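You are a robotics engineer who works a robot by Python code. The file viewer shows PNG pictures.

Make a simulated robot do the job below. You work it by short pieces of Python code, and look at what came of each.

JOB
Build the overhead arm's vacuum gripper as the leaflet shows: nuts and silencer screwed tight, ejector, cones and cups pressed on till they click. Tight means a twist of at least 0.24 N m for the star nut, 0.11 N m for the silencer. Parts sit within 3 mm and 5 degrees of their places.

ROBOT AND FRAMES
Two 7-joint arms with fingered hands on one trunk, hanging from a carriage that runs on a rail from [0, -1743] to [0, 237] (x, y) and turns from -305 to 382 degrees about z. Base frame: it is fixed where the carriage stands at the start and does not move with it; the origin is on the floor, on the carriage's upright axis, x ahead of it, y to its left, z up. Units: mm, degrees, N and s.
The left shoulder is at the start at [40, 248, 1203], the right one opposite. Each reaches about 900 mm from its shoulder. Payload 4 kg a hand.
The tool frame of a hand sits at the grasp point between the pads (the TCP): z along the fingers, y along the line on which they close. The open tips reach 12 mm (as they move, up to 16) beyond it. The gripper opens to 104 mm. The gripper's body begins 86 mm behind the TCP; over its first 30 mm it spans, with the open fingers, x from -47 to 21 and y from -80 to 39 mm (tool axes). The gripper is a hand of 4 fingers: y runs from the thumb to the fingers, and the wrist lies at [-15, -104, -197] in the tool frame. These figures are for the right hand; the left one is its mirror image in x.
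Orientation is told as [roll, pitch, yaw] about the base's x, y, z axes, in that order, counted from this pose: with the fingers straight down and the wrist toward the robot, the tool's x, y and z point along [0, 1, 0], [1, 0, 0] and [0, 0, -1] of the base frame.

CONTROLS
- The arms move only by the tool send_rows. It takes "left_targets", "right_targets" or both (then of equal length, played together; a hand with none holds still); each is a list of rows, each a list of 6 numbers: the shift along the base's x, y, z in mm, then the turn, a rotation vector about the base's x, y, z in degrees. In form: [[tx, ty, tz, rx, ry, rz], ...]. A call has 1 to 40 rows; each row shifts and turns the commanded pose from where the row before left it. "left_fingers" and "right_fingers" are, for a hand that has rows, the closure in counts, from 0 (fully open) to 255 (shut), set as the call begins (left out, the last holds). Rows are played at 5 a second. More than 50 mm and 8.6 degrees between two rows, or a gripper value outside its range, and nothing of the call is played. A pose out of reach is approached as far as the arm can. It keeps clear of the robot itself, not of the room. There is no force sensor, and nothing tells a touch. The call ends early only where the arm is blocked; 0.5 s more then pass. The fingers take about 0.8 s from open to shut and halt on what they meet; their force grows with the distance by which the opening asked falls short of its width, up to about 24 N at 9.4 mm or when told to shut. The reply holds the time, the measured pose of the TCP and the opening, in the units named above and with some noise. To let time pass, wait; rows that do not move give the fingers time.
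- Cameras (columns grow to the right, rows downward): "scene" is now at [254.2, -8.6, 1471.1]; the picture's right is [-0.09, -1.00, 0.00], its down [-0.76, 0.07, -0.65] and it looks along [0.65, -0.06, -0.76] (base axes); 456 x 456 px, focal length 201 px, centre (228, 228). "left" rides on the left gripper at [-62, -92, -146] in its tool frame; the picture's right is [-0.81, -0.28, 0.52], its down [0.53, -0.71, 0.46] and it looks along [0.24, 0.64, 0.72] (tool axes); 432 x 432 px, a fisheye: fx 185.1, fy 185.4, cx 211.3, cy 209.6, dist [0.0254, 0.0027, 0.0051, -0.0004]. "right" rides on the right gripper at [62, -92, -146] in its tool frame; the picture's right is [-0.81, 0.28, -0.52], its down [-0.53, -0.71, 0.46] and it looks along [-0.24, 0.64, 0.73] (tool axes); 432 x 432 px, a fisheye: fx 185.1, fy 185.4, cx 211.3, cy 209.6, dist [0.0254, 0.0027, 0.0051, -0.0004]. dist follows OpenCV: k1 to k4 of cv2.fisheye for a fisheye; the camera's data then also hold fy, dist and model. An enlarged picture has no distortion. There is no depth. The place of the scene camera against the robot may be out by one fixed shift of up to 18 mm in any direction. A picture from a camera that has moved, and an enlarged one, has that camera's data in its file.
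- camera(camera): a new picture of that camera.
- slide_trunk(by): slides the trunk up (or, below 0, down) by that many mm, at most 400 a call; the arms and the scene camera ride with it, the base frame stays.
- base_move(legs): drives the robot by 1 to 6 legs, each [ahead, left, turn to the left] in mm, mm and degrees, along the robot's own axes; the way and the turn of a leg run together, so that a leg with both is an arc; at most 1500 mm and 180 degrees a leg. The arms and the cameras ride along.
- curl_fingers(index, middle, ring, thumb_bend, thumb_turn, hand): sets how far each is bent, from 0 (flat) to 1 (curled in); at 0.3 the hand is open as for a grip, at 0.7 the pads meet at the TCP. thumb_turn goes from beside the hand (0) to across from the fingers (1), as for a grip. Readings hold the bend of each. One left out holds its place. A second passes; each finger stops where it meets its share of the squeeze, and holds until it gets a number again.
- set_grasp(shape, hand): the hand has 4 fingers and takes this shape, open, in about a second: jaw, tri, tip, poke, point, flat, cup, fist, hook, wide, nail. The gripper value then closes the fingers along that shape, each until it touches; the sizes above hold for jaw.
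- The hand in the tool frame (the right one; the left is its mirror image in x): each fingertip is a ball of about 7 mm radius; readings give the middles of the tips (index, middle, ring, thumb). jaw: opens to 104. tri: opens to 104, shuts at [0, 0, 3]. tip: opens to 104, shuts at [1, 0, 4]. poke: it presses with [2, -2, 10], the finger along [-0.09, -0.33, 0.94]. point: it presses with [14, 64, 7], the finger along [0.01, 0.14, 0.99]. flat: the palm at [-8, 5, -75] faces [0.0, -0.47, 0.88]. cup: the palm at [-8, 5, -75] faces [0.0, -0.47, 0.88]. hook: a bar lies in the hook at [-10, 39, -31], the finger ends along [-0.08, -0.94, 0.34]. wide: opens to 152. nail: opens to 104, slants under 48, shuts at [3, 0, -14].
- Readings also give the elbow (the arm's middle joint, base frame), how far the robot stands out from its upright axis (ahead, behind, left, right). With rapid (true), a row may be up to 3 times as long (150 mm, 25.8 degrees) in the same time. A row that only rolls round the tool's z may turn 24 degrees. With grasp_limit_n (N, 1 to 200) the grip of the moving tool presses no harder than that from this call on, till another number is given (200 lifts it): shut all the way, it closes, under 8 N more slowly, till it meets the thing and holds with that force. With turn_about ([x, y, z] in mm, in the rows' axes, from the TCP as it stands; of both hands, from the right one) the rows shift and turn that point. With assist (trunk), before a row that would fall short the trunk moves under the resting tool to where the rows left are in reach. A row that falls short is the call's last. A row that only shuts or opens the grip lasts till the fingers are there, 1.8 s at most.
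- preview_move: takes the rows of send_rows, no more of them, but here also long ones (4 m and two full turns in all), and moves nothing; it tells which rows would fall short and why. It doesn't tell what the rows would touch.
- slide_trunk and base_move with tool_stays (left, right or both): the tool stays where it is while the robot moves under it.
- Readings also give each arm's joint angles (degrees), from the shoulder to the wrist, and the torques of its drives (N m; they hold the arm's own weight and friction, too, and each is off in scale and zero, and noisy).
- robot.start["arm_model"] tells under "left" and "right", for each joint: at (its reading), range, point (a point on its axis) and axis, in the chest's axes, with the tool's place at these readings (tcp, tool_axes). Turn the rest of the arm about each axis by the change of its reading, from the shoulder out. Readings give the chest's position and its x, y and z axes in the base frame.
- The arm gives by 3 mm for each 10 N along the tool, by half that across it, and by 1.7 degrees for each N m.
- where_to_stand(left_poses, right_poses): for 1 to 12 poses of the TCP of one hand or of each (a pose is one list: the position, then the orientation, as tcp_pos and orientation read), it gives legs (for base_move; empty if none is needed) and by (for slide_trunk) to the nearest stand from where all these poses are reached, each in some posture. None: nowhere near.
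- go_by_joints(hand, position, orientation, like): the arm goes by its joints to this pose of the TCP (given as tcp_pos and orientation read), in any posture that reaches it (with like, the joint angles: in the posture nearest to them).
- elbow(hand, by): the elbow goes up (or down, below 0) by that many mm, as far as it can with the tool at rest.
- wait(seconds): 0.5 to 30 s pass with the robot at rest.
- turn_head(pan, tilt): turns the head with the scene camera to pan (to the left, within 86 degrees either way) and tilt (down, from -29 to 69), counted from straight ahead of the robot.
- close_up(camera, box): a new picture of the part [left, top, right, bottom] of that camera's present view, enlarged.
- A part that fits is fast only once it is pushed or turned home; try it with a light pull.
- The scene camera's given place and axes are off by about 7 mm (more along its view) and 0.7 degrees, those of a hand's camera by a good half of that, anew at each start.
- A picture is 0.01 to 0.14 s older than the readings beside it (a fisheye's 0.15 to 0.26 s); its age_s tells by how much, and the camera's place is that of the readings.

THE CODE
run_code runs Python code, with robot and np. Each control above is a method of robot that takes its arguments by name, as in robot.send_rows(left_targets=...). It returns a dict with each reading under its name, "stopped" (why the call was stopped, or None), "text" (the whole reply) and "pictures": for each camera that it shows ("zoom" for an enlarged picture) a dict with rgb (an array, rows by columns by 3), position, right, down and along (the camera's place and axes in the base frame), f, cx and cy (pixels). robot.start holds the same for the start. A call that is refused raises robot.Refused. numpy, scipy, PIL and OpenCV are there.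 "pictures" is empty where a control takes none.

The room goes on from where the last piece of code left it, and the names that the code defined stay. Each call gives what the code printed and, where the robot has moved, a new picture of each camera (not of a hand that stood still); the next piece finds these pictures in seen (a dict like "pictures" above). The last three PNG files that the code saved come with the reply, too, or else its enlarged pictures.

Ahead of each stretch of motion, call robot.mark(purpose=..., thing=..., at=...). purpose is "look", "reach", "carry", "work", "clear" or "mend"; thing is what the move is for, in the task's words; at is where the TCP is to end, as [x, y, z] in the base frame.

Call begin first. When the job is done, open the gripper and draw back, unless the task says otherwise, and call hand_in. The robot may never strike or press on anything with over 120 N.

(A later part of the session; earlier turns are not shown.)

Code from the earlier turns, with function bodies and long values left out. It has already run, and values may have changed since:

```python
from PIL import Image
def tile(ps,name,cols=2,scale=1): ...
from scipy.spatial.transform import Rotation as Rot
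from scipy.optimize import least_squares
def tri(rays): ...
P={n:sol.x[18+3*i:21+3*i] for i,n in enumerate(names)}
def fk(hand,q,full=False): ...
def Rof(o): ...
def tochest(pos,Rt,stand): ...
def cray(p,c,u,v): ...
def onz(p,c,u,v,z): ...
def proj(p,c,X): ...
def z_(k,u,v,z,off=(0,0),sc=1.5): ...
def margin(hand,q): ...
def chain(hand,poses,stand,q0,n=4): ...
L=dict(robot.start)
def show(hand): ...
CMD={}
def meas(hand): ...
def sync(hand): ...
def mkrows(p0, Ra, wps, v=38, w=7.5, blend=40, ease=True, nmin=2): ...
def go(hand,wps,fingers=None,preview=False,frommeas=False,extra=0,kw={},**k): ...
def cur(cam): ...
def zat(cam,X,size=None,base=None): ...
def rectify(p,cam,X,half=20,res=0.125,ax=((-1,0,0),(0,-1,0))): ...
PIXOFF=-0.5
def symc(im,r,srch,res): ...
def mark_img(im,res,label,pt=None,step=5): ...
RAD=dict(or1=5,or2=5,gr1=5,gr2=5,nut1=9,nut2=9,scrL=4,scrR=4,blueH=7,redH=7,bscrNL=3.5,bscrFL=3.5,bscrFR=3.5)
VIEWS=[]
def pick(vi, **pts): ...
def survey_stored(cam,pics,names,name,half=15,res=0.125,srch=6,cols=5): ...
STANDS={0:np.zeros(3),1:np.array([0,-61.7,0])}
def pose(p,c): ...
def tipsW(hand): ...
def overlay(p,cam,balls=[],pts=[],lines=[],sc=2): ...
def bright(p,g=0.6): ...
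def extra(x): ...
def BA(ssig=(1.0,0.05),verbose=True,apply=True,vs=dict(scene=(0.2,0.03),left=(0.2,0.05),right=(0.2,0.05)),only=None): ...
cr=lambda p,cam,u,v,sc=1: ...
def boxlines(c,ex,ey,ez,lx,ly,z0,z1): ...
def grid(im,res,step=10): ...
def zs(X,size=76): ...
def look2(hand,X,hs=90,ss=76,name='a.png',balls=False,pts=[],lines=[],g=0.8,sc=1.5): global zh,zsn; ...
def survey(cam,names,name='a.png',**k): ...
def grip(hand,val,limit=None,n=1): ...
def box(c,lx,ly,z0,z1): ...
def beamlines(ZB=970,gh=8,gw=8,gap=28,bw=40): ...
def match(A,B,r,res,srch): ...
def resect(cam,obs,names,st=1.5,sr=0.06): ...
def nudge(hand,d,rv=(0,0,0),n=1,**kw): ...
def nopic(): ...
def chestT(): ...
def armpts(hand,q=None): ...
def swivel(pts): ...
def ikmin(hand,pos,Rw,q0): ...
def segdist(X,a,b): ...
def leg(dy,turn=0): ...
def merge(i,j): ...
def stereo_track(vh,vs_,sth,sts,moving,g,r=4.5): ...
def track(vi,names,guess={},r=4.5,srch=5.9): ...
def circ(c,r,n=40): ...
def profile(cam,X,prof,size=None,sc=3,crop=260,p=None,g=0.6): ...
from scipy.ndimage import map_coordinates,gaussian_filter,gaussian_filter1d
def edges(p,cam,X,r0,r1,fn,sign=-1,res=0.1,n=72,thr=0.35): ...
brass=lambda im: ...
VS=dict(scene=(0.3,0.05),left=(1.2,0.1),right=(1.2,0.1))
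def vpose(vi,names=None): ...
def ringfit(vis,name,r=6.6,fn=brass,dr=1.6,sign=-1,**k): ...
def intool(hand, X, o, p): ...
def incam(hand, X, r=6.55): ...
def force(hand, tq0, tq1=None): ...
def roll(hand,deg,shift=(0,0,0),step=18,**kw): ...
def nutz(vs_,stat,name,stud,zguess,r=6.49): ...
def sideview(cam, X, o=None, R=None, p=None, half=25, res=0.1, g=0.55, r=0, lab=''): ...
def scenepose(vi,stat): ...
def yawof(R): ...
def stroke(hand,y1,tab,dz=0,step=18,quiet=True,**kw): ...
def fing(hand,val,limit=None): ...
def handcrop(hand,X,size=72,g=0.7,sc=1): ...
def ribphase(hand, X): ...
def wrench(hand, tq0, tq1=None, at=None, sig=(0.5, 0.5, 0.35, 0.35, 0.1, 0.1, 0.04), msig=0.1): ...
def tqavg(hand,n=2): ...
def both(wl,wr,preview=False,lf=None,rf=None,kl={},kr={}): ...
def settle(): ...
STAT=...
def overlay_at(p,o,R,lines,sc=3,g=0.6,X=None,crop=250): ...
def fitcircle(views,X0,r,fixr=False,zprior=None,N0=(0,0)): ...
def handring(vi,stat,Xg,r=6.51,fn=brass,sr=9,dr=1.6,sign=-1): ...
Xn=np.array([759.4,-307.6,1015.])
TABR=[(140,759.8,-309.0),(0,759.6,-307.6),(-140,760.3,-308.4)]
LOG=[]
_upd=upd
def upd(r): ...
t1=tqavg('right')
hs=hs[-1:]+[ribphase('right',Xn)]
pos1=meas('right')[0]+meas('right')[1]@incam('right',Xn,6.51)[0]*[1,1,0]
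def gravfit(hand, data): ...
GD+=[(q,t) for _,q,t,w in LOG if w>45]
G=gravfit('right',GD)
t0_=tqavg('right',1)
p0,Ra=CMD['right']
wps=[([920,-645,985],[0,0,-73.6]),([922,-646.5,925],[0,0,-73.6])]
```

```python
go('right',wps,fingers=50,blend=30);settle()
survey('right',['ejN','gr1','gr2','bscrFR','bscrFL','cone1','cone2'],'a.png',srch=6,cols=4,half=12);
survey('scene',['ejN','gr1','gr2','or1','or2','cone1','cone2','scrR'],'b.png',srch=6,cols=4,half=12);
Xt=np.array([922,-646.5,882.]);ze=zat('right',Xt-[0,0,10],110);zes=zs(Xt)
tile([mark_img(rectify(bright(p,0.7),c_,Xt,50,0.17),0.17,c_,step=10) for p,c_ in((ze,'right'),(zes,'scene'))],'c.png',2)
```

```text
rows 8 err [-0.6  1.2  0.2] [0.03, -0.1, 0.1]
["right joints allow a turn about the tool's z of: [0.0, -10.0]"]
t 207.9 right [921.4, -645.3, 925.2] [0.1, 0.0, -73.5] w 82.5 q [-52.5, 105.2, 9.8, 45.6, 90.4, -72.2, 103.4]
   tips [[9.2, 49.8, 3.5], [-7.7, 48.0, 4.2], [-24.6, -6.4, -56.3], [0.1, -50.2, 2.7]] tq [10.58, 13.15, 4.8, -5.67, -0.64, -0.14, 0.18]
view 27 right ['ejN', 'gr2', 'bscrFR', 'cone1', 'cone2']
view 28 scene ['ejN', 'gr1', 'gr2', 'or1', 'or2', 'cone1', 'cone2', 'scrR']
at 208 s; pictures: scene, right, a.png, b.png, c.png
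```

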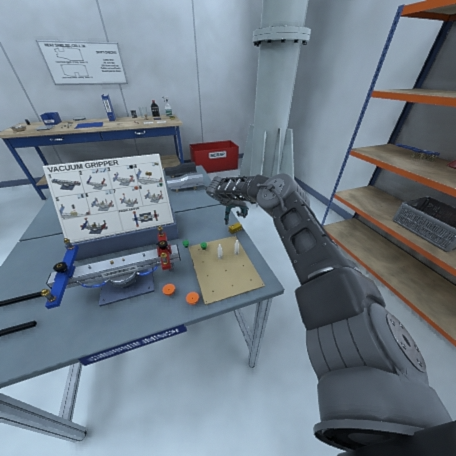

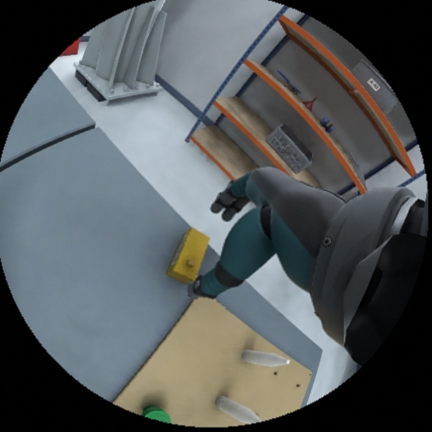

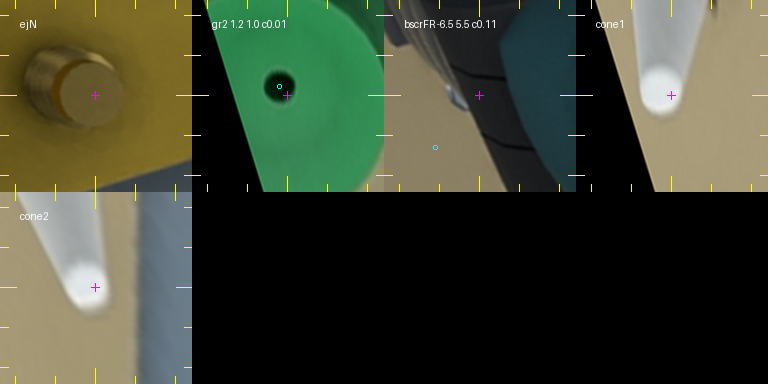

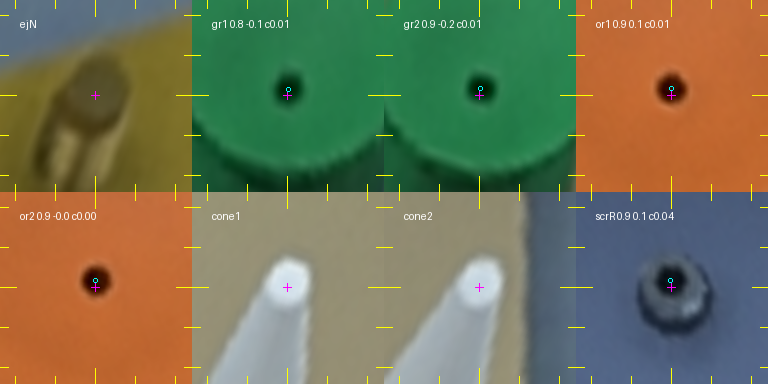

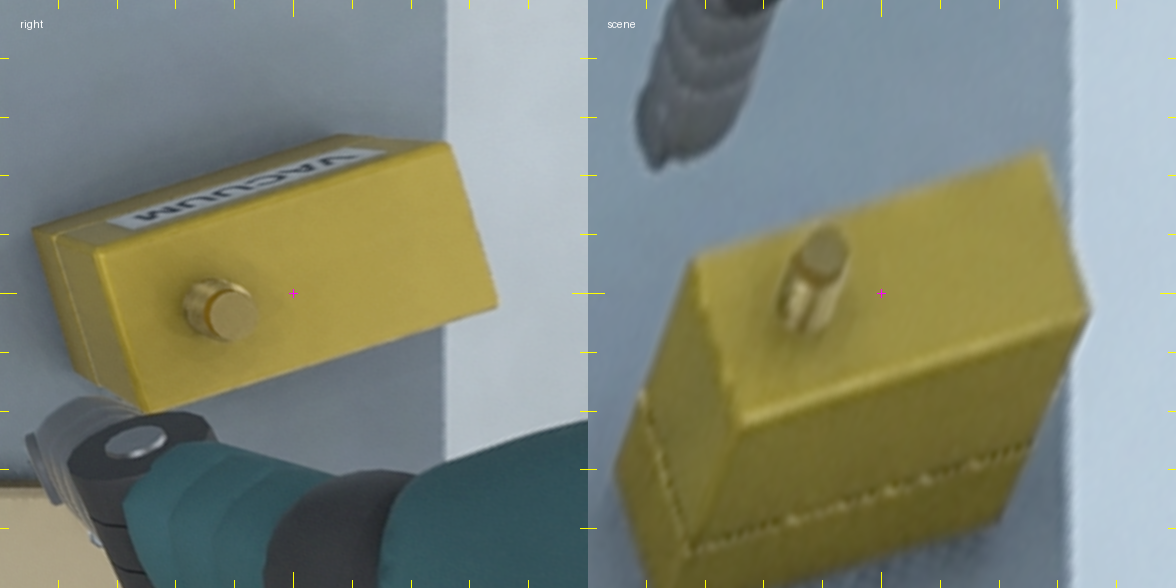

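```python
pick(27,ejN=(93,96),bscrFR=None,cone1=(661,90),cone2=(87,285))
pick(28,ejN=(97,88),cone1=(289,281),cone2=(481,281))
for vi in (3,14): VIEWS[vi]['obs'].pop('ejN',None)
def rpt(p,cam,X,half,res,xy,off=0):
    c=(int(2*half/res)-1)/2;W=X+np.array([-(xy[1]-c)*res,-(xy[0]-off-c)*res,0]);return (p,*proj(p,cam,W))
for n,a,b in (('eA',(97,252),(693,259)),('eB',(449,143),(1044,150)),('eC',(498,307),(1090,311)),('eD',(145,414),(741,424))):
    VIEWS[27]['obs'][n]=rpt(ze,'right',Xt,50,0.17,a);VIEWS[28]['obs'][n]=rpt(zes,'scene',Xt,50,0.17,b,588);P[n]=Xt.copy()
BA(vs=VS)
E=np.array([P[k] for k in('eA','eB','eC','eD')]);print(E,P['ejN'])
ec=E.mean(0);eu=(E[1]-E[0]+E[2]-E[3])/2;ev=(E[0]-E[3]+E[1]-E[2])/2
print(ec,np.linalg.norm(eu),np.linalg.norm(ev),np.degrees(np.arctan2(eu[1],eu[0])),np.degrees(np.arctan2(ev[1],ev[0])))
eu[2]=0;eu/=np.linalg.norm(eu);print('nipple',(P['ejN']-ec)@eu,(P['ejN']-ec)@np.cross([0,0,1],eu),P['ejN'][2]-ec[2])
o,Rc,e=vpose(27);print(np.round(e,2).tolist(),'centre in tool',intool('right',ec,o,VIEWS[27]['base']));nopic()
```

```text
cost 2156.6 n 1095
scene [-3.65, -0.92, 10.83, -0.08, -0.29, -0.16] sd [0.77, 2.41, 2.32, 0.05, 0.06, 0.06]
left [2.04, -0.62, 2.6, -0.27, 0.06, -0.39] sd [0.53, 0.55, 0.78, 0.06, 0.06, 0.06]
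right [-0.33, -1.41, -10.31, 0.08, -0.38, -0.1] sd [0.55, 0.52, 0.92, 0.07, 0.07, 0.07]
shift [ 0.9 -0.9 -2. ] stands [[0.0, 0.0, 0.0], [0.01, 0.0, 0.0], [-0.05, -0.15, -0.01], [-0.05, -0.03, -0.0], [-0.07, 0.06, 0.0], [-0.09, -0.07, -0.0]]
 v 1 left [0.0, 0.16, -0.23, 0.02, 0.0, 0.03] rms 0.75 [('or1', 0.8), ('or2', 1.1), ('gr1', 1.0), ('gr2', 1.3), ('nut2', 1.3), ('blueP1', 0.9)]
 v 4 right [-0.07, -0.02, -0.02, -0.0, 0.0, -0.0] rms 0.37 [('bscrFL', 0.8)]
 v 8 left [-0.42, -0.94, 0.22, -0.03, 0.06, -0.06] rms 0.45 [('pinL', 1.0)]
 v 9 scene [0.01, -0.12, 0.04, -0.01, -0.0, -0.01] rms 0.30 [('bH', 0.8)]
 v 12 left [-0.08, -0.64, 0.35, -0.11, 0.01, -0.08] rms 0.85 [('gr1', 1.3), ('gr2', 1.3), ('bigN', 0.9), ('pinR', 1.3)]
 v 26 right [-0.28, 0.57, 0.44, 0.1, 0.05, 0.01] rms 0.56 [('gr1', 0.8), ('gr2', 0.7), ('rF', 0.9)]
 v 27 right [-0.07, -0.18, 0.01, -0.02, 0.02, 0.09] rms 13.96 [('gr2', 0.8), ('eA', 7.1), ('eB', 22.5), ('eC', 4.5), ('eD', 31.3)]
 v 28 scene [-0.11, 0.02, -0.12, 0.0, 0.01, 0.0] rms 8.76 [('eA', 7.0), ('eB', 18.0), ('eC', 4.4), ('eD', 23.0)]
[[ 923.1 -619.6  879.9]
 [ 931.9 -651.9  885.5]
 [ 921.2 -686.7  882.4]
 [ 921.6 -646.2  882. ]] [ 919.5 -633.1  889.3]
[ 924.4 -651.1  882.4] 36.7238219560099 31.310581667484954 -83.42842565535824 78.75079095288717
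nipple -18.402421109007694 -2.838155598491216 6.845070914890471
[-1.03, -0.9, -0.29, 0.07, -0.0, 0.13] centre in tool [ 1.6  5.7 42.8]
at 208 s; pictures: z.png
```

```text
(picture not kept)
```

```python
for n in('eA','eB','eC','eD'): P[n]=tri([cray(VIEWS[i]['obs'][n][0],VIEWS[i]['cam'],*VIEWS[i]['obs'][n][1:]) for i in(27,28)])
BA(vs=VS,verbose=False);BA(vs=VS)
E=np.array([P[k] for k in('eA','eB','eC','eD')]);print(E,P['ejN'])
ec=E.mean(0);eu=(E[1]-E[0]+E[2]-E[3])/2;ev=(E[0]-E[3]+E[1]-E[2])/2
print(ec,np.linalg.norm(eu),np.linalg.norm(ev),np.degrees(np.arctan2(eu[1],eu[0])),np.degrees(np.arctan2(ev[1],ev[0])))
eu[2]=0;eu/=np.linalg.norm(eu);print('nipple',(P['ejN']-ec)@eu,(P['ejN']-ec)@np.cross([0,0,1],eu),P['ejN'][2]-ec[2])
o,Rc,e=vpose(27);print(np.round(e,2).tolist(),'centre in tool',intool('right',ec,o,VIEWS[27]['base']))
for n in ['studR','pinL','pinR','bigN','smallN','rN','rF','or1','or2','gr1','gr2','cone1','cone2']: print(n,P[n])
nopic()
```

```text
cost 120.1 n 1095
scene [-3.23, -1.27, 10.83, -0.09, -0.33, -0.21] sd [0.76, 2.41, 2.32, 0.05, 0.06, 0.06]
left [2.23, -0.59, 3.09, -0.3, 0.03, -0.45] sd [0.53, 0.55, 0.79, 0.06, 0.06, 0.06]
right [0.03, -1.31, -9.53, 0.11, -0.43, -0.14] sd [0.54, 0.51, 0.9, 0.07, 0.07, 0.07]
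shift [ 1.  -1.1 -2.6] stands [[-0.0, 0.0, 0.0], [-0.04, -0.1, 0.0], [-0.04, -0.19, -0.02], [0.05, -0.04, -0.0], [-0.07, 0.11, 0.01], [-0.05, -0.08, -0.0]]
 v 27 right [-0.02, -0.09, -0.14, 0.01, -0.0, 0.06] rms 0.04 []
 v 28 scene [-0.03, -0.01, -0.07, -0.01, 0.01, 0.01] rms 0.17 []
[[ 928.8 -614.2  880.8]
 [ 947.5 -674.1  880.8]
 [ 919.7 -682.1  881.3]
 [ 901.1 -622.6  880.5]] [ 919.5 -633.   889.7]
[ 924.2 -648.2  880.8] 62.544604270171725 28.924817345783435 -72.64846648983303 16.361960945264233
nipple -15.991560923427295 0.0442465156181196 8.88695346754912
[-0.09, -0.28, -0.11, 0.04, -0.01, 0.06] centre in tool [ 1.2  3.2 44.6]
studR [ 760.  -307.8  995.7]
pinL [760.  -67.9 981.7]
pinR [ 760.2 -237.7  981.8]
bigN [ 760.  -134.7  979.9]
smallN [ 760.  -170.8  979.7]
rN [ 686.7 -307.3 1030.8]
rF [ 834.3 -307.3 1030.7]
or1 [ 664.9 -294.9  871.7]
or2 [ 603.1 -367.2  871.8]
gr1 [ 889.4 -394.9  871.8]
gr2 [ 840.4 -466.4  879.6]
cone1 [ 765.2 -517.8  932.5]
cone2 [ 765.2 -592.8  932.5]
at 208 s; pictures: z.png
```

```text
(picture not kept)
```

```python
Rt=CMD['right'][1];Rg=Rof([0,0,-73.2])
p1=CMD['right'][0]+Rt@[1.2,3.2,51.2]
go('right',[(p1+[0,0,28],Rg),(p1,Rg)],v=18,blend=10)
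fing('right',255)
look2('right',ec-[0,0,10],hs=120,ss=60,name='a.png',balls=True)
```

```text
rows 5 err [-1.4 -1.8  6.1] [0.03, -0.1, 0.3]
['right hand out of reach, approached as far as the arm can: row 5 (row 5: joint 1 at its end (1 is at the shoulder); short by 4.0 mm and 0.0 degrees)', "right joints allow a turn about the tool's z of: [0.0, -70.0]"]
t 209.9 right [922.7, -651.0, 879.9] [0.1, 0.0, -72.9] w 82.5 q [-65.8, 112.3, 0.1, 41.4, 111.7, -61.6, 101.6]
   tips [[9.2, 49.8, 3.5], [-7.7, 48.0, 4.2], [-24.6, -6.4, -56.3], [0.1, -50.2, 2.7]] tq [10.84, 8.93, 2.79, -7.66, -0.53, -0.07, 0.05]
fingers 255 err [-1.6 -1.1  5.9] w 58.4 tq [10.26, 7.88, 2.83, -7.43, -0.57, -0.1, 0.1] tips [[8.8, 35.7, 3.5], [-8.2, 35.7, 4.5], [0.1, -37.3, 2.7]]
at 211 s; pictures: scene, right, a.png
```

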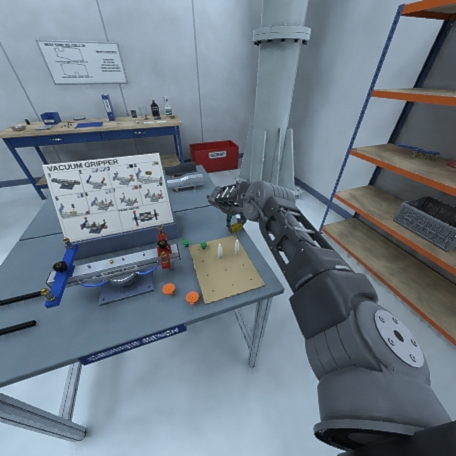

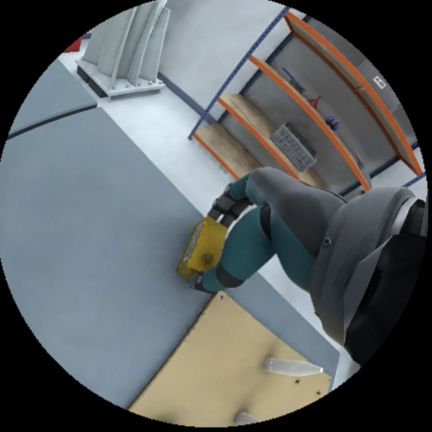

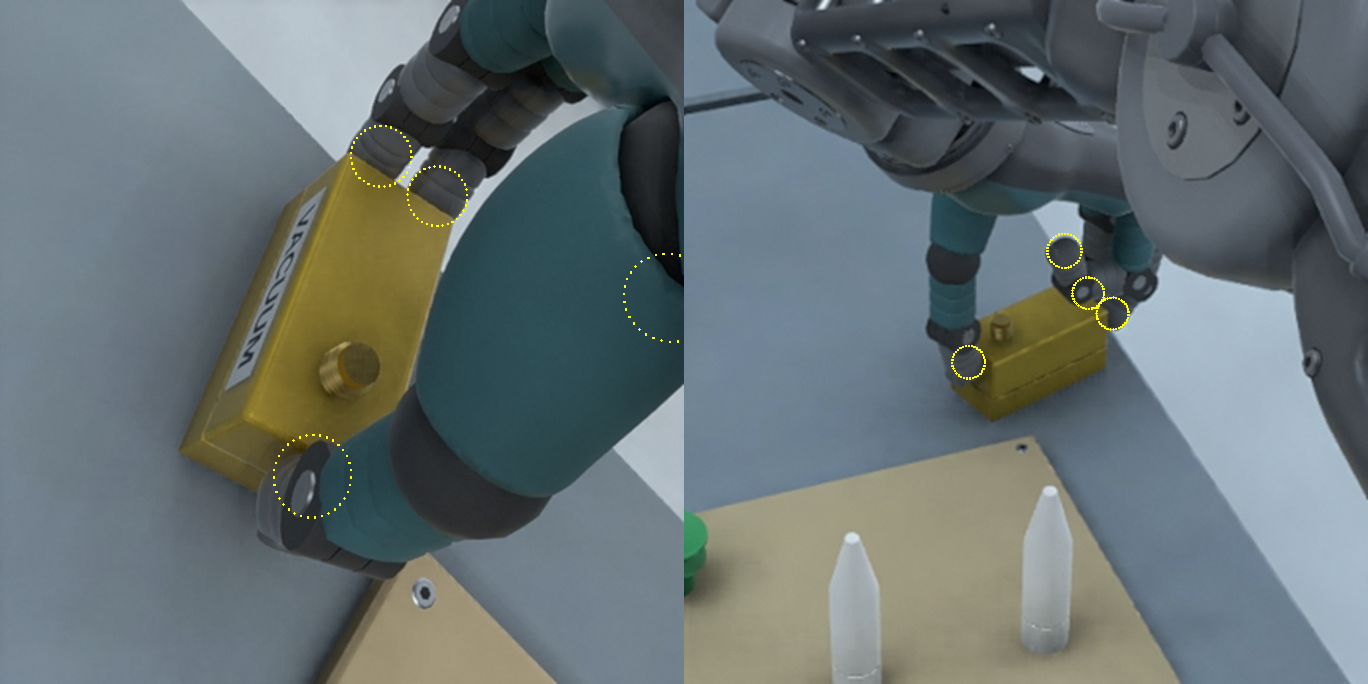

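```python
sync('right');p0,Ra=CMD['right'];Ra=Rof([0,0,-73.0])
robot.mark(purpose='carry',thing='ejector',at=[760,-152.7,1000])
wps=[(p0+[0,0,50],Ra),([860,-590,1030],[0,0,-35]),([800,-540,1075],[0,0,10])]
go('right',wps,preview=True,blend=[25,40],v=32)
```

```text
15 rows: every row is in reach
right fingertips at the last pose, as now bent (base frame): [[834.0, -525.0, 1071.0], [836.0, -542.0, 1071.0], [797.0, -566.0, 1132.0], [762.0, -547.0, 1072.0]]
at 211 s; pictures: scene
```

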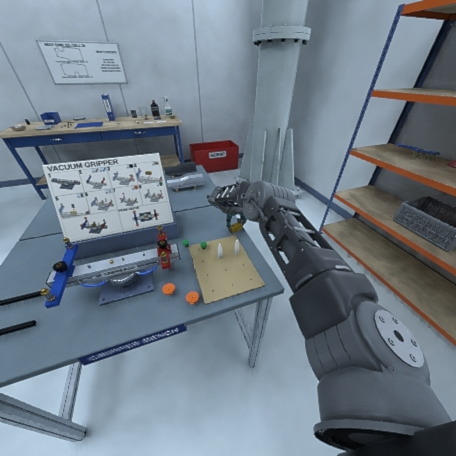

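```python
go('right',wps,blend=[25,40],v=32)
print(L['right_elbow'])
pt,Rt=meas('right')
if abs(L['right_grip_width']-58)<5 and pt[2]>1065:
    r=upd(robot.base_move(legs=[leg(245)]));show('right');print(L['chest position'],L['chest axes'])
    STAND=6;STANDS[6]=np.array(L['chest position'])*[1,1,0];sync('right');sync('left')
    wps=[([762,-165,1062],[0,0,82]),([760,-152.7,1018],[0,0,90])]
    go('right',wps,preview=True,blend=25)
look2('right',meas('right')[0]-[0,0,10],hs=120,ss=60,name='a.png')
```

```text
rows 15 err [ 1.7 -0.3 -0.3] [-0.18, -0.13, -0.0]
["right joints allow a turn about the tool's z of: [170.0, -120.0]"]
t 214.6 right [801.7, -540.3, 1074.7] [-0.2, -0.1, 10.0] w 53.2 q [25.2, 134.8, -55.6, 102.6, 102.0, -33.1, 40.9]
   tips [[8.9, 34.8, 4.5], [-9.5, 36.1, 4.2], [-24.6, -4.4, -64.5], [-0.6, -37.1, 3.6]] tq [4.17, 15.49, 7.75, -5.96, -0.29, 0.73, 0.14]
[414.3, -729.4, 1403.1]
t 216.7 right [800.5, -286.4, 1074.3] [-0.2, -0.1, 10.1] w 53.2 q [25.2, 134.9, -55.6, 102.7, 102.0, -33.1, 41.1]
   tips [[8.9, 34.8, 4.5], [-9.5, 36.1, 4.2], [-24.6, -4.4, -64.5], [-0.6, -37.1, 3.6]] tq [4.0, 14.85, 8.18, -5.86, -0.28, 0.59, 0.15]
[0.4, -203.5, 1206.2] [[0.4945, 0.8692, 0.0003], [-0.8692, 0.4945, 0.0002], [0.0, -0.0003, 1.0]]
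13 rows: every row is in reach
right fingertips at the last pose, as now bent (base frame): [[751.0, -119.0, 1015.0], [769.0, -118.0, 1015.0], [785.0, -159.0, 1084.0], [760.0, -191.0, 1016.0]]
at 217 s; pictures: scene, right, left, a.png
```

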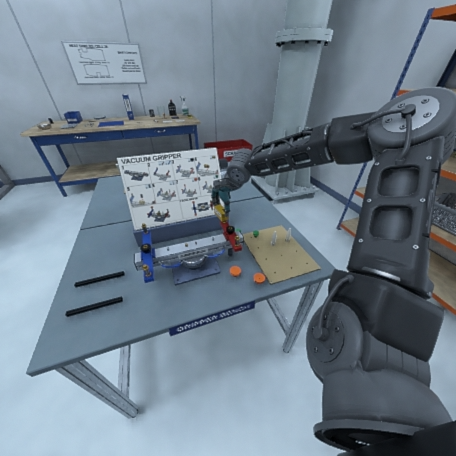

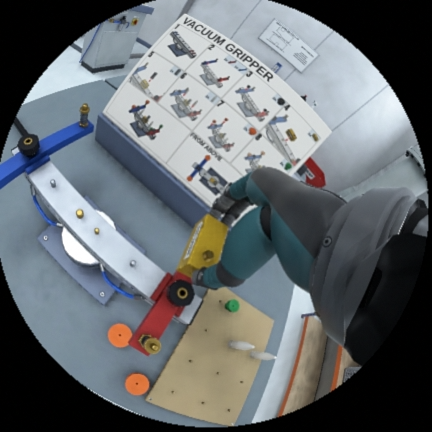

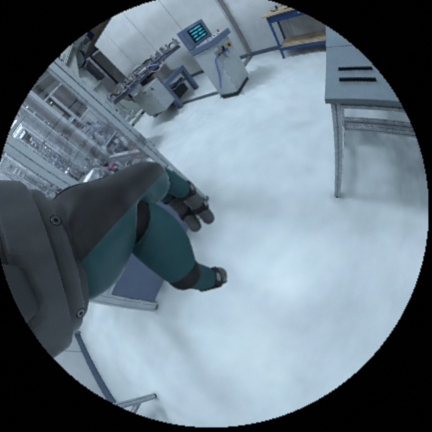

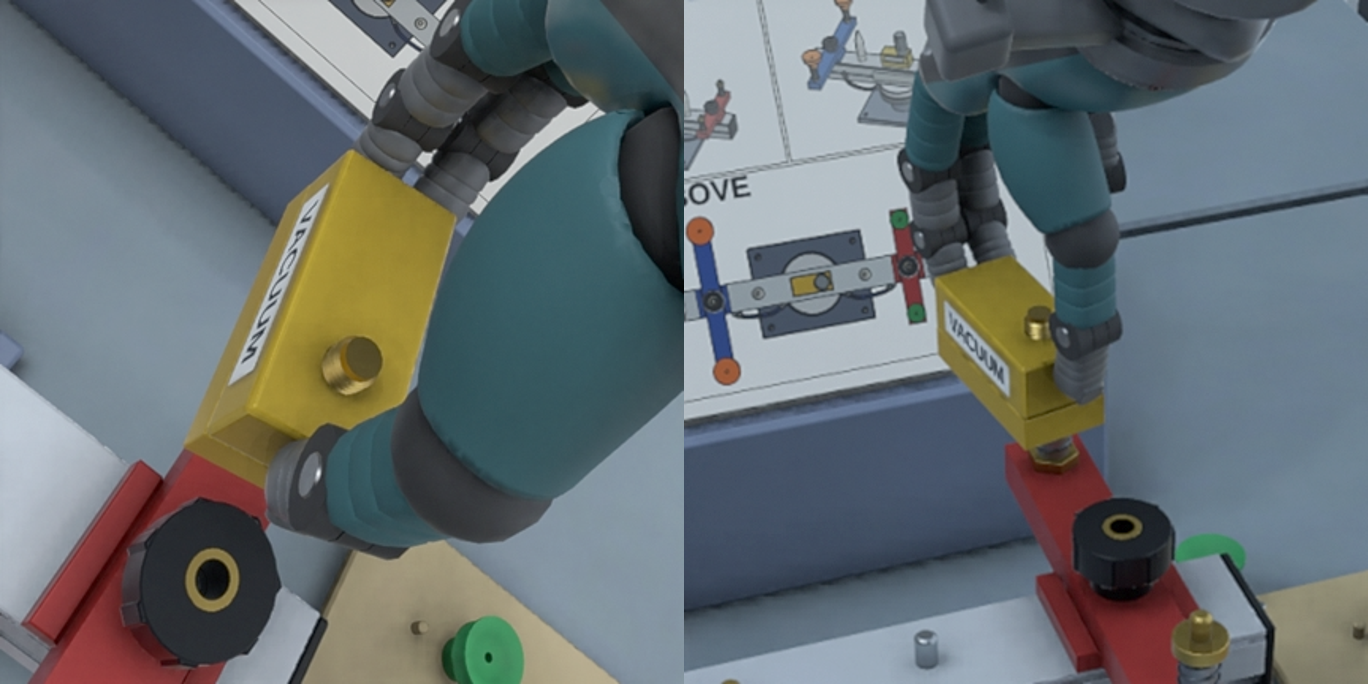

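```python
go('right',wps,blend=25);settle()
pt,Rt=meas('right');GD.append((L['right_joint angles'],L['right_joint torques']));tq0=tqavg('right',0)
P['eN']=pt+Rt@[0.5,-16,-9.7];P['nR']=np.array([760,-307.8,1010.3]);RAD['nR']=9
survey('right',['eN','pinR','nR','nB','scrL','scrR','bN2','or1','rN','pinL'],'a.png',srch=6,cols=5,half=12);
survey('scene',['eN','pinR','pinL','nR','nB','scrL','scrR','bN2','or1','or2'],'b.png',srch=6,cols=5,half=12);
look2('right',pt-[0,0,15],hs=120,ss=60,name='c.png')
```

```text
rows 13 err [ 0.2 -1.5  0.8] [-0.0, 0.1, 0.1]
["right joints allow a turn about the tool's z of: [220.0, -70.0]"]
t 219.7 right [760.2, -154.2, 1018.8] [0.1, 0.0, 90.1] w 52.5 q [54.9, 103.2, -61.8, 84.9, 128.2, -60.9, -55.8]
   tips [[8.9, 34.8, 4.5], [-7.6, 34.3, 3.0], [-25.6, -3.8, -66.9], [-0.6, -37.1, 3.6]] tq [6.86, 11.06, 10.16, -1.44, 0.71, 0.51, 0.13]
view 29 right ['eN', 'pinR', 'nR', 'nB', 'scrL', 'scrR', 'bN2', 'or1', 'rN', 'pinL']
view 30 scene ['eN', 'pinR', 'pinL', 'nR', 'nB', 'scrL', 'scrR', 'bN2', 'or1', 'or2']
at 220 s; pictures: scene, right, a.png, b.png, c.png
```

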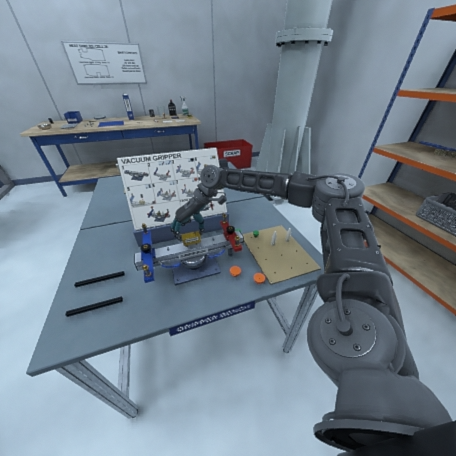

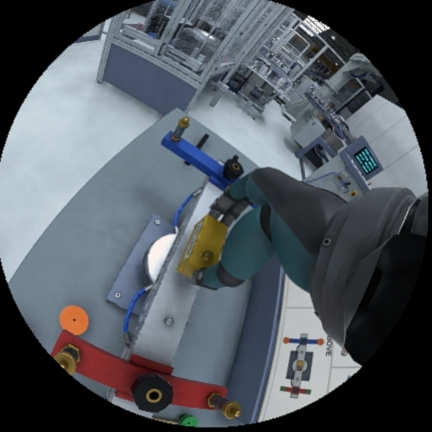

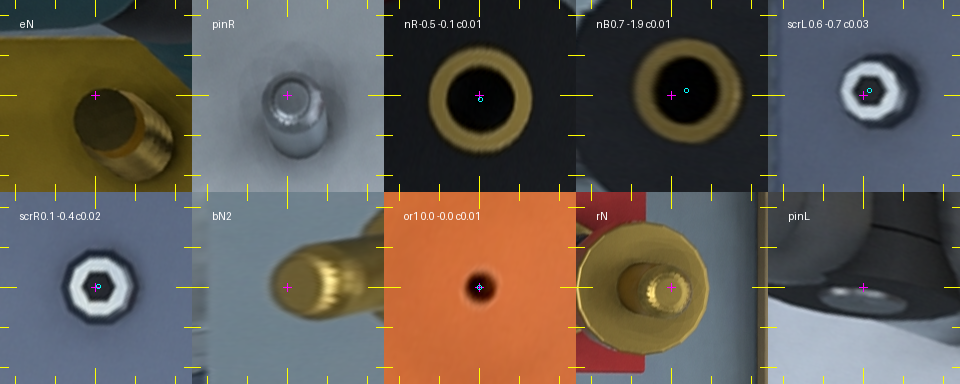

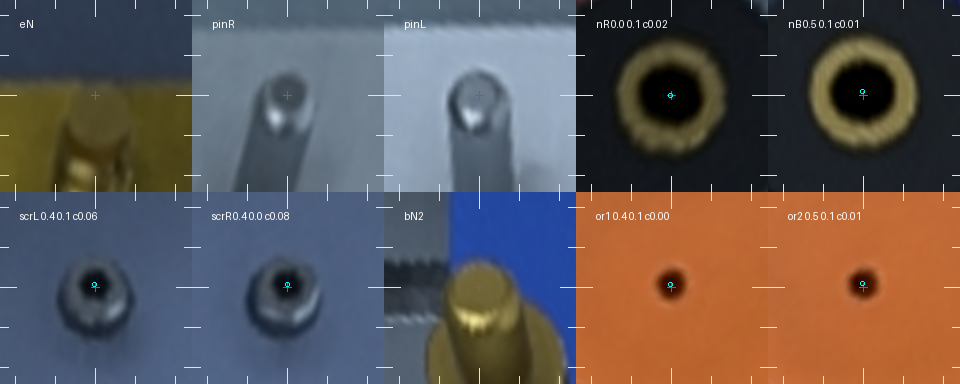

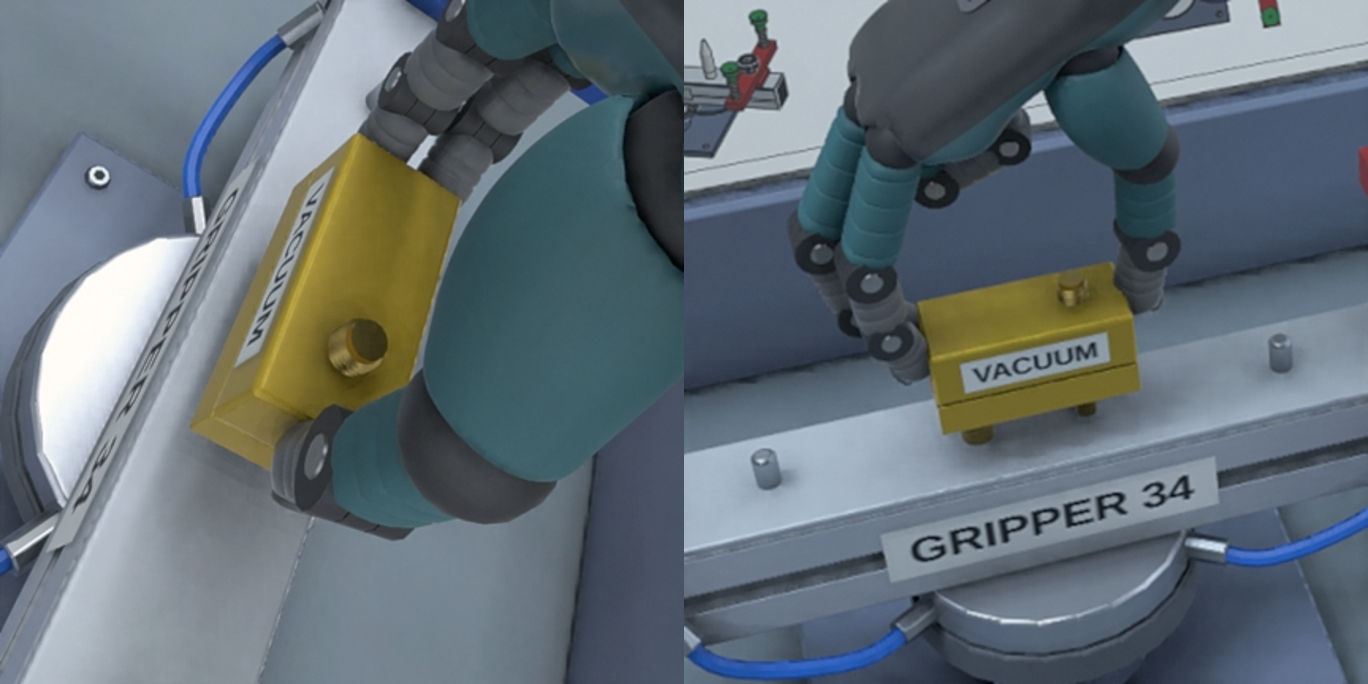

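```python
pick(29,eN=(105,120),pinR=(290,97),bN2=(297,284),rN=(668,293))
pick(30,eN=(99,112),pinR=(288,91),pinL=(479,93),bN2=(481,285))
STAT+=['nR']
P['eN']=tri([cray(VIEWS[i]['obs']['eN'][0],VIEWS[i]['cam'],*VIEWS[i]['obs']['eN'][1:]) for i in(29,30)])
BA(vs=VS);print(P['eN'],P['bigN'],P['smallN'],P['nR'])
def pj(p,o,R,W):
    q=(np.atleast_2d(W)-o)@R;return np.c_[p['f']*q[:,0]/q[:,2]+p['cx'],p['f']*q[:,1]/q[:,2]+p['cy']]
def edgefit(views,model,x0,sig,srch=(1.5,0.8,0.5),anchor=None):
    # views: (pic,o,R,[edge keys],weight); model(x)-> dict key -> (n,3) points
    x=np.array(x0,float)
    for s_mm in srch:
        M=model(x);D=[]
        for p,o,R,keys,w in views:
            im=gaussian_filter(np.asarray(p['rgb']).astype(float)**0.7,(0.8,0.8,0))
            for k in keys:
                uv=pj(p,o,R,M[k]);t=np.gradient(uv,axis=0);nrm=np.c_[-t[:,1],t[:,0]];nrm/=np.linalg.norm(nrm,axis=1,keepdims=True)
                ppm=p['f']/np.linalg.norm(M[k].mean(0)-o);ss=np.arange(-max(s_mm*ppm,2),max(s_mm*ppm,2)+.01,0.25)
                Q=uv[:,None]+ss[None,:,None]*nrm[:,None]+PIXOFF
                pr=np.stack([map_coordinates(im[...,c],[Q[...,1],Q[...,0]],order=1,mode='nearest') for c in range(3)],-1)
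                g=np.linalg.norm(gaussian_filter1d(pr,2,axis=1,order=1),axis=2);i=g.argmax(1);gm=g.max(1)
                ok=(i>0)&(i<len(ss)-1)&(gm>0.35*np.median(gm))
                D.append((p,o,R,k,uv+ss[i,None]*nrm,nrm,ok,w/ppm))
        def f(xx):
            M=model(xx);r=[(((pj(p,o,R,M[k])-T)*n).sum(1)*ok*w) for p,o,R,k,T,n,ok,w in D]
            r=np.concatenate(r);r=np.sign(r)*1.5*np.sqrt(np.log1p((r/1.5)**2))
            return np.r_[r,(xx-x0)/sig,anchor(xx) if anchor else []]
        x=least_squares(f,x,x_scale=np.minimum(sig,1)).x
    return x,D
def showfit(views,model,x,X,name,scs=(1.5,4),crop=330):
    M=model(x);Image.fromarray(np.hstack([overlay_at(p,o,R,[M[k] for k in keys],sc,0.7,X,crop) for (p,o,R,keys,w),sc in zip(views,scs)])).save(name)
def ejmodel(x):
    c=x[:3];Rm=Rot.from_rotvec(np.radians(x[3:6])).as_matrix();l,w,h=x[6:9]/[2,2,1]
    def ln(a,b,t0=0.08,t1=0.92,n=20): t=np.linspace(t0,t1,n)[:,None];return c+((1-t)*np.array(a)+t*np.array(b))@Rm.T
    return dict(tf=ln((-w,-l,0),(-w,l,0)),tr=ln((w,-l,0),(w,l,0),0.4,0.92),bf=ln((-w,-l,-h),(-w,l,-h)),tl=ln((-w,l,0),(w,l,0),n=10),
        vr=ln((-w,-l,0),(-w,-l,-h),0.15,0.92,12),vl=ln((-w,l,0),(-w,l,-h),0.35,0.92,12),br=ln((-w,-l,-h),(w,-l,-h),0.08,0.6,10),
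        seam=ln((-w,-l,x[9]),(-w,l,x[9])),nip=circ([0,-16,8.9],3.9,24)@Rm.T+c)
def ejfit(oh,Rh,os,Rs,x0,name='a.png'):
    X=np.array(x0[:3])-[0,0,14]
    V=[(zat('right',X,100),oh,Rh,['tr','bf','tl','vr','vl','br','nip'],1/0.12),(zs(X),os,Rs,['tr','bf','vl','vr','seam'],1/0.25)]
    x,D=edgefit(V,ejmodel,x0,np.array([3,3,3,3,3,3,.5,.5,.3,1.5]),srch=(2,1,0.6));showfit(V,ejmodel,x,X,name)
    Rm=Rot.from_rotvec(np.radians(x[3:6])).as_matrix();bot=x[:3]+Rm@[0,0,-x[8]]
    print('top',x[:3],'rot',x[3:6],'dims',x[6:],'bottom',bot,'vs nipples',bot-(P['bigN']+P['smallN'])/2,'nip',x[:3]+Rm@[0,-16,8.9]);return x
oh,Rh,e=vpose(29);os,Rs,e=vpose(30)
xe=ejfit(oh,Rh,os,Rs,np.r_[P['eN']+[0,16,-8.9],0,0,0,62.5,29.5,31.3,-22])
```

```text
cost 114.6 n 1167
scene [-3.18, -1.43, 10.68, -0.08, -0.33, -0.2] sd [0.71, 2.36, 2.25, 0.05, 0.06, 0.05]
left [2.21, -0.42, 3.03, -0.3, 0.03, -0.43] sd [0.53, 0.54, 0.78, 0.06, 0.06, 0.06]
right [0.08, -1.18, -9.67, 0.14, -0.45, -0.15] sd [0.52, 0.49, 0.85, 0.06, 0.06, 0.07]
shift [ 0.9 -1.  -3. ] stands [[0.0, 0.0, 0.0], [-0.35, -0.8, 0.02], [0.19, -0.54, -0.04], [0.19, 0.04, -0.01], [-0.07, 0.17, -0.0], [-0.02, -0.26, 0.01], [-0.11, -0.11, 0.01]]
 v 29 right [0.51, -0.1, 0.41, 0.05, 0.1, 0.14] rms 0.08 []
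 v 30 scene [-0.04, -0.0, 0.0, 0.0, 0.01, -0.02] rms 0.09 []
[ 756.7 -171.1 1028.6] [ 759.9 -134.9  979.9] [ 759.9 -170.9  979.7] [ 760.3 -308.1 1009.5]
top [ 756.6 -155.1 1019.9] rot [ 0.3 -0.1  0.2] dims [ 63.3  29.1  31.4 -19.7] bottom [ 756.6 -155.   988.5] vs nipples [-3.3 -2.1  8.7] nip [ 756.7 -171.2 1028.7]
at 220 s; pictures: a.png
```

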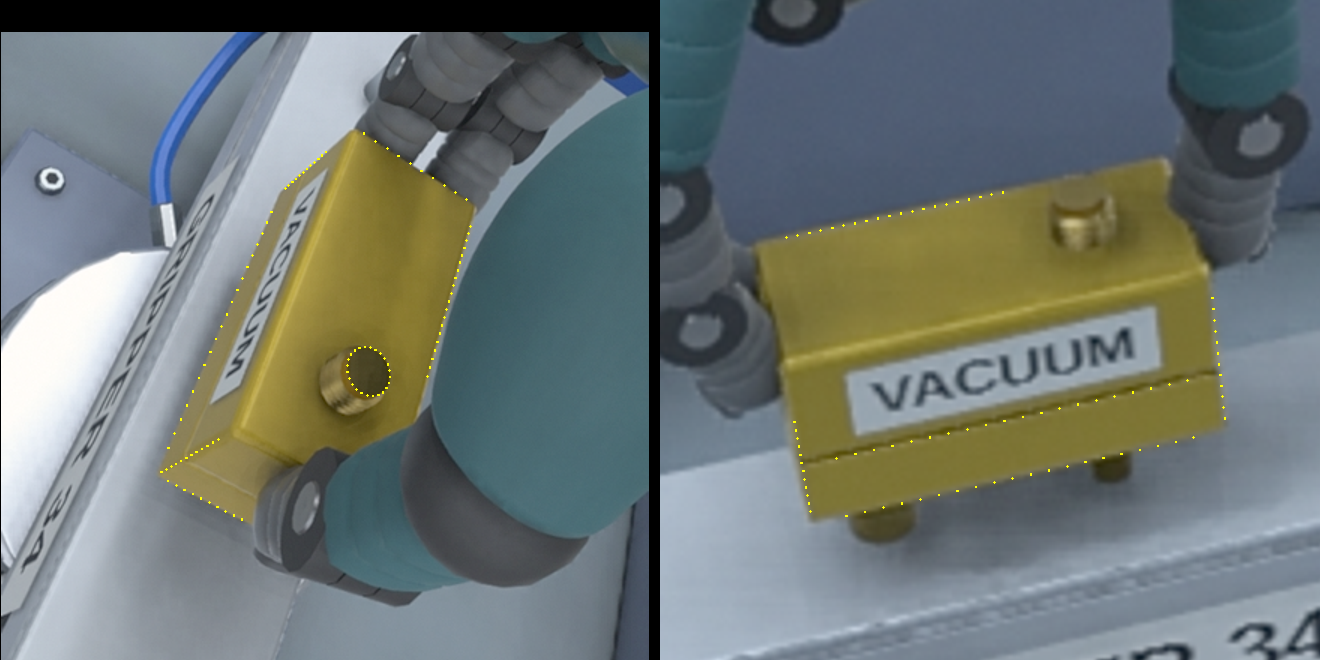

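```python
def handpose(vi,stat):
    hand=VIEWS[vi]['cam'];ob=track(vi,stat);ks=[k for k in stat if ob[k][4]>0.9]
    o,R,e=resect(hand,ob,ks,1.5,0.12);print('resect',np.round(e,2).tolist(),ks);return o,R
HE=['pinR','nR','nB','scrL','scrR','bN2','or1','rN'];SE=['pinR','pinL','nR','nB','scrL','scrR','or1','or2']
nudge('right',[3.3,2.1,-6.2],rv=[-0.2,0,-0.2],n=2);settle()
xe=ejfit(*handpose(29,HE),*scenepose(30,SE),xe+np.r_[3.3,2.1,-6.2,np.zeros(7)])
```

```text
err [ 0.8 -1.8  2.5] [0.2, 0.1, 0.2]
t 221.0 right [764.1, -152.4, 1014.3] [0.1, 0.0, 90.0] w 52.5 q [54.7, 102.3, -62.0, 83.9, 128.0, -60.7, -56.1]
   tips [[8.9, 34.8, 4.5], [-7.6, 34.3, 3.0], [-25.6, -3.8, -66.9], [-0.6, -37.1, 3.6]] tq [6.75, 10.83, 9.96, -1.2, 0.68, 0.44, 0.13]
resect [1.06, 0.49, 0.66, 0.03, 0.09, -0.08] ['pinR', 'nR', 'nB', 'scrL', 'scrR', 'bN2', 'or1', 'rN']
top [ 760.5 -152.5 1013.5] rot [ 0.  -0.5 -0.2] dims [ 63.7  30.5  30.8 -15.8] bottom [ 760.7 -152.5  982.7] vs nipples [0.8 0.4 3. ] nip [ 760.3 -168.5 1022.4]
at 221 s; pictures: scene, right, a.png
```

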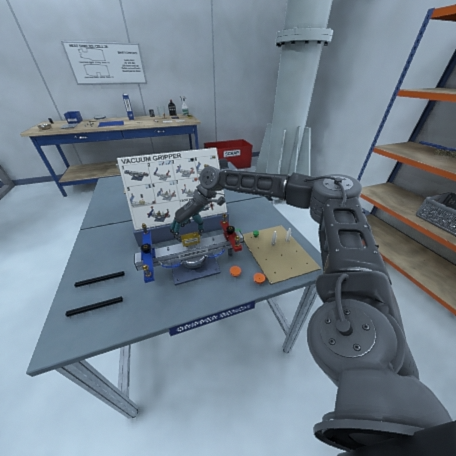

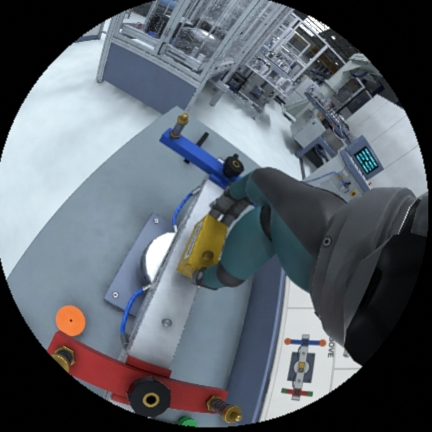

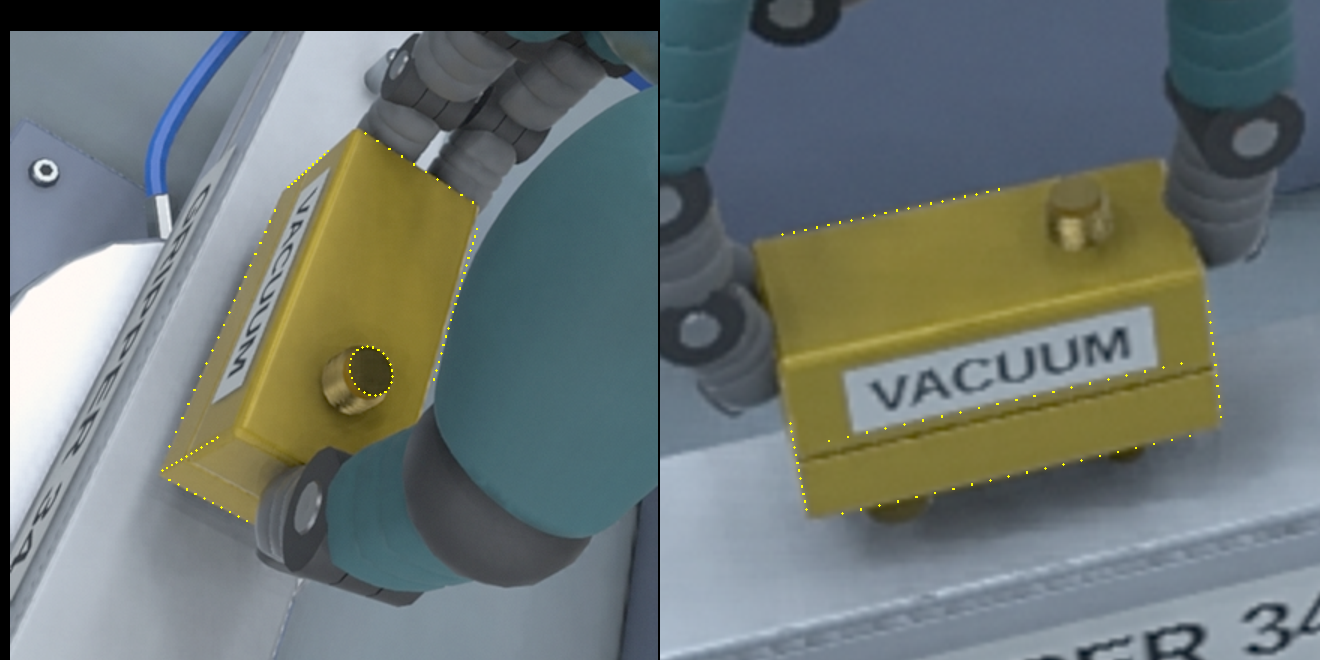

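```python
def ejnip(Xg):
    X=stereo_track(29,30,HE,SE,['eN'],{'eN':Xg},r=5.5)['eN'];return X
robot.mark(purpose='work',thing='ejector',at=[763,-151,1000])
tq0=tqavg('right',0)
nudge('right',[-0.3,-0.3,-9],n=4);settle();wrench('right',tq0)
Xe=ejnip(np.array([760,-168.8,1013.5]))
nopic()
```

```text
err [ 0.  -0.4  1.8] [0.2, 0.1, 0.2]
t 222.5 right [763.0, -151.3, 1004.6] [0.1, 0.0, 90.0] w 52.5 q [54.4, 102.3, -63.1, 84.0, 128.6, -59.4, -56.9]
   tips [[8.9, 34.8, 4.5], [-7.6, 34.3, 3.0], [-25.6, -3.8, -66.9], [-0.6, -37.1, 3.6]] tq [7.46, 9.93, 10.35, -1.49, 0.6, 0.49, 0.07]
F [-0.   0.3 -0.4] M [-0.01, -0.0, -0.0] sd Fz 0.7 Mz 0.07
resect [-0.49, 1.03, 0.39, 0.07, 0.09, -0.05] [-0.06, 0.01, 0.01, -0.0, 0.02, -0.0] {'pinR': 0.93, 'rN': 0.84, 'eN': 0.9}
eN [ 759.8 -168.7 1014.4] miss 0.17
at 223 s; pictures: scene, right, z.png
```

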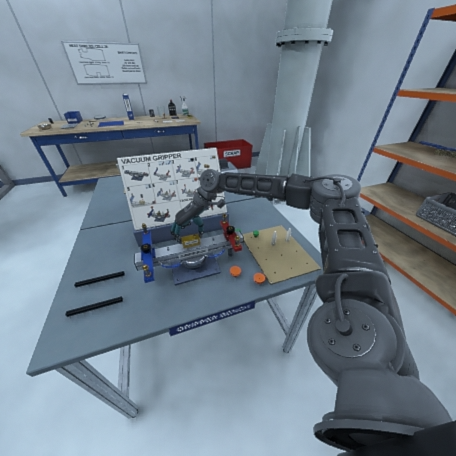

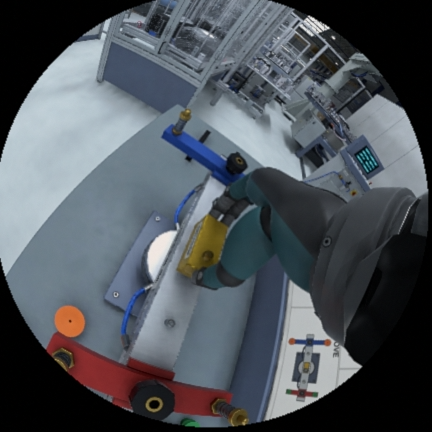

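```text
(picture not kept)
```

```python
nudge('right',[0,0,-6],n=3);settle();wrench('right',tq0)
Xe=ejnip(np.array([760,-168.8,1011.]))
nopic()
```

```text
err [-0.9 -1.5  3.2] [0.4, -0.0, 0.1]
t 223.9 right [762.1, -152.4, 1000.0] [0.0, -0.2, 89.9] w 52.5 q [54.3, 102.3, -63.6, 84.2, 128.8, -58.7, -57.2]
   tips [[8.9, 34.8, 4.5], [-7.6, 34.3, 3.0], [-25.6, -3.8, -66.9], [-0.6, -37.1, 3.6]] tq [5.25, 8.82, 9.07, -2.07, 0.31, 0.15, 0.08]
F [ 0.1  1.  -5. ] M [0.03, 0.04, 0.01] sd Fz 0.7 Mz 0.07
resect [0.11, 0.11, -0.93, -0.08, 0.02, -0.07] [-0.08, -0.01, 0.02, -0.01, 0.02, -0.01] {'pinR': 0.9, 'bN2': 0.93, 'rN': 0.72, 'eN': 0.88}
eN [ 760.  -168.6 1010.9] miss 0.21
at 224 s; pictures: scene, right, z.png
```

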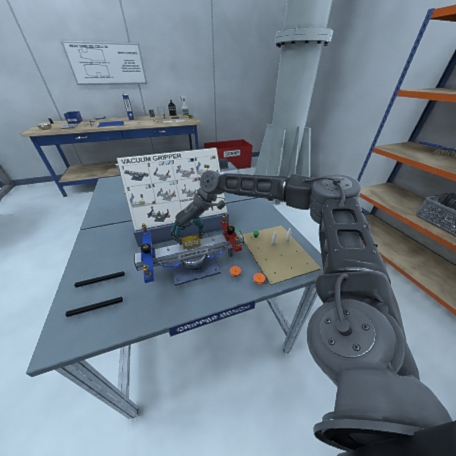

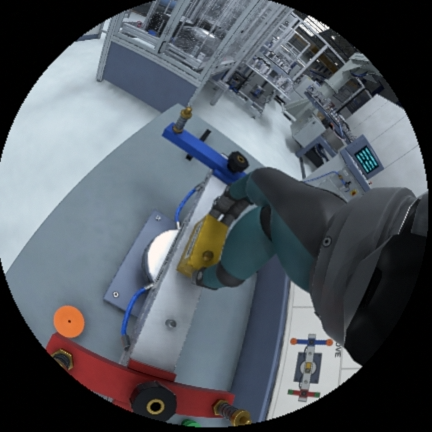

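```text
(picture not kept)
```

```python
for k in range(2):
    nudge('right',[0,0,-3.5],n=2);settle();F=wrench('right',tq0)
    Xe=ejnip(np.array([760,-168.8,1010.]))
look2('right',Xe+[0,16,-25],hs=110,ss=45,name='a.png')
```

```text
err [0.4 0.7 5.8] [0.4, 0.1, 0.2]
t 225.0 right [763.4, -150.2, 999.1] [0.1, -0.2, 90.0] w 52.4 q [54.2, 102.2, -63.7, 84.1, 129.0, -58.6, -57.4]
   tips [[8.9, 34.8, 4.5], [-7.6, 34.3, 3.0], [-25.6, -3.8, -66.9], [-0.6, -37.1, 3.6]] tq [4.4, 8.01, 7.41, -2.29, -0.26, 0.56, -0.05]
F [ 2.6  2.6 -9.8] M [-0.01, -0.01, -0.08] sd Fz 0.7 Mz 0.07
resect [0.9, -0.64, 1.03, 0.01, 0.13, -0.04] [-0.06, -0.01, -0.0, -0.01, 0.02, -0.0] {'pinR': 0.91, 'bN2': 0.92, 'rN': 0.64, 'eN': 0.76}
eN [ 760.1 -168.9 1009.8] miss 0.26
err [0.6 1.  8.8] [0.5, 0.1, 0.1]
t 226.0 right [763.6, -149.9, 998.6] [0.1, -0.3, 89.9] w 52.4 q [54.2, 102.2, -63.8, 84.1, 129.1, -58.5, -57.5]
   tips [[8.9, 34.8, 4.5], [-7.9, 35.0, 3.2], [-25.6, -3.8, -66.9], [0.2, -37.6, 3.4]] tq [1.66, 6.54, 4.22, -2.45, -0.98, 1.09, -0.24]
F [  5.8   2.7 -16.7] M [-0.0, 0.03, -0.05] sd Fz 0.7 Mz 0.07
resect [-0.42, -0.27, 0.19, -0.05, 0.08, 0.01] [-0.04, -0.02, -0.02, -0.01, 0.02, -0.0] {'pinR': 0.91, 'bN2': 0.9, 'rN': 0.67, 'eN': 0.74}
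eN [ 760.1 -168.9 1009.7] miss 0.22
at 227 s; pictures: scene, a.png
```

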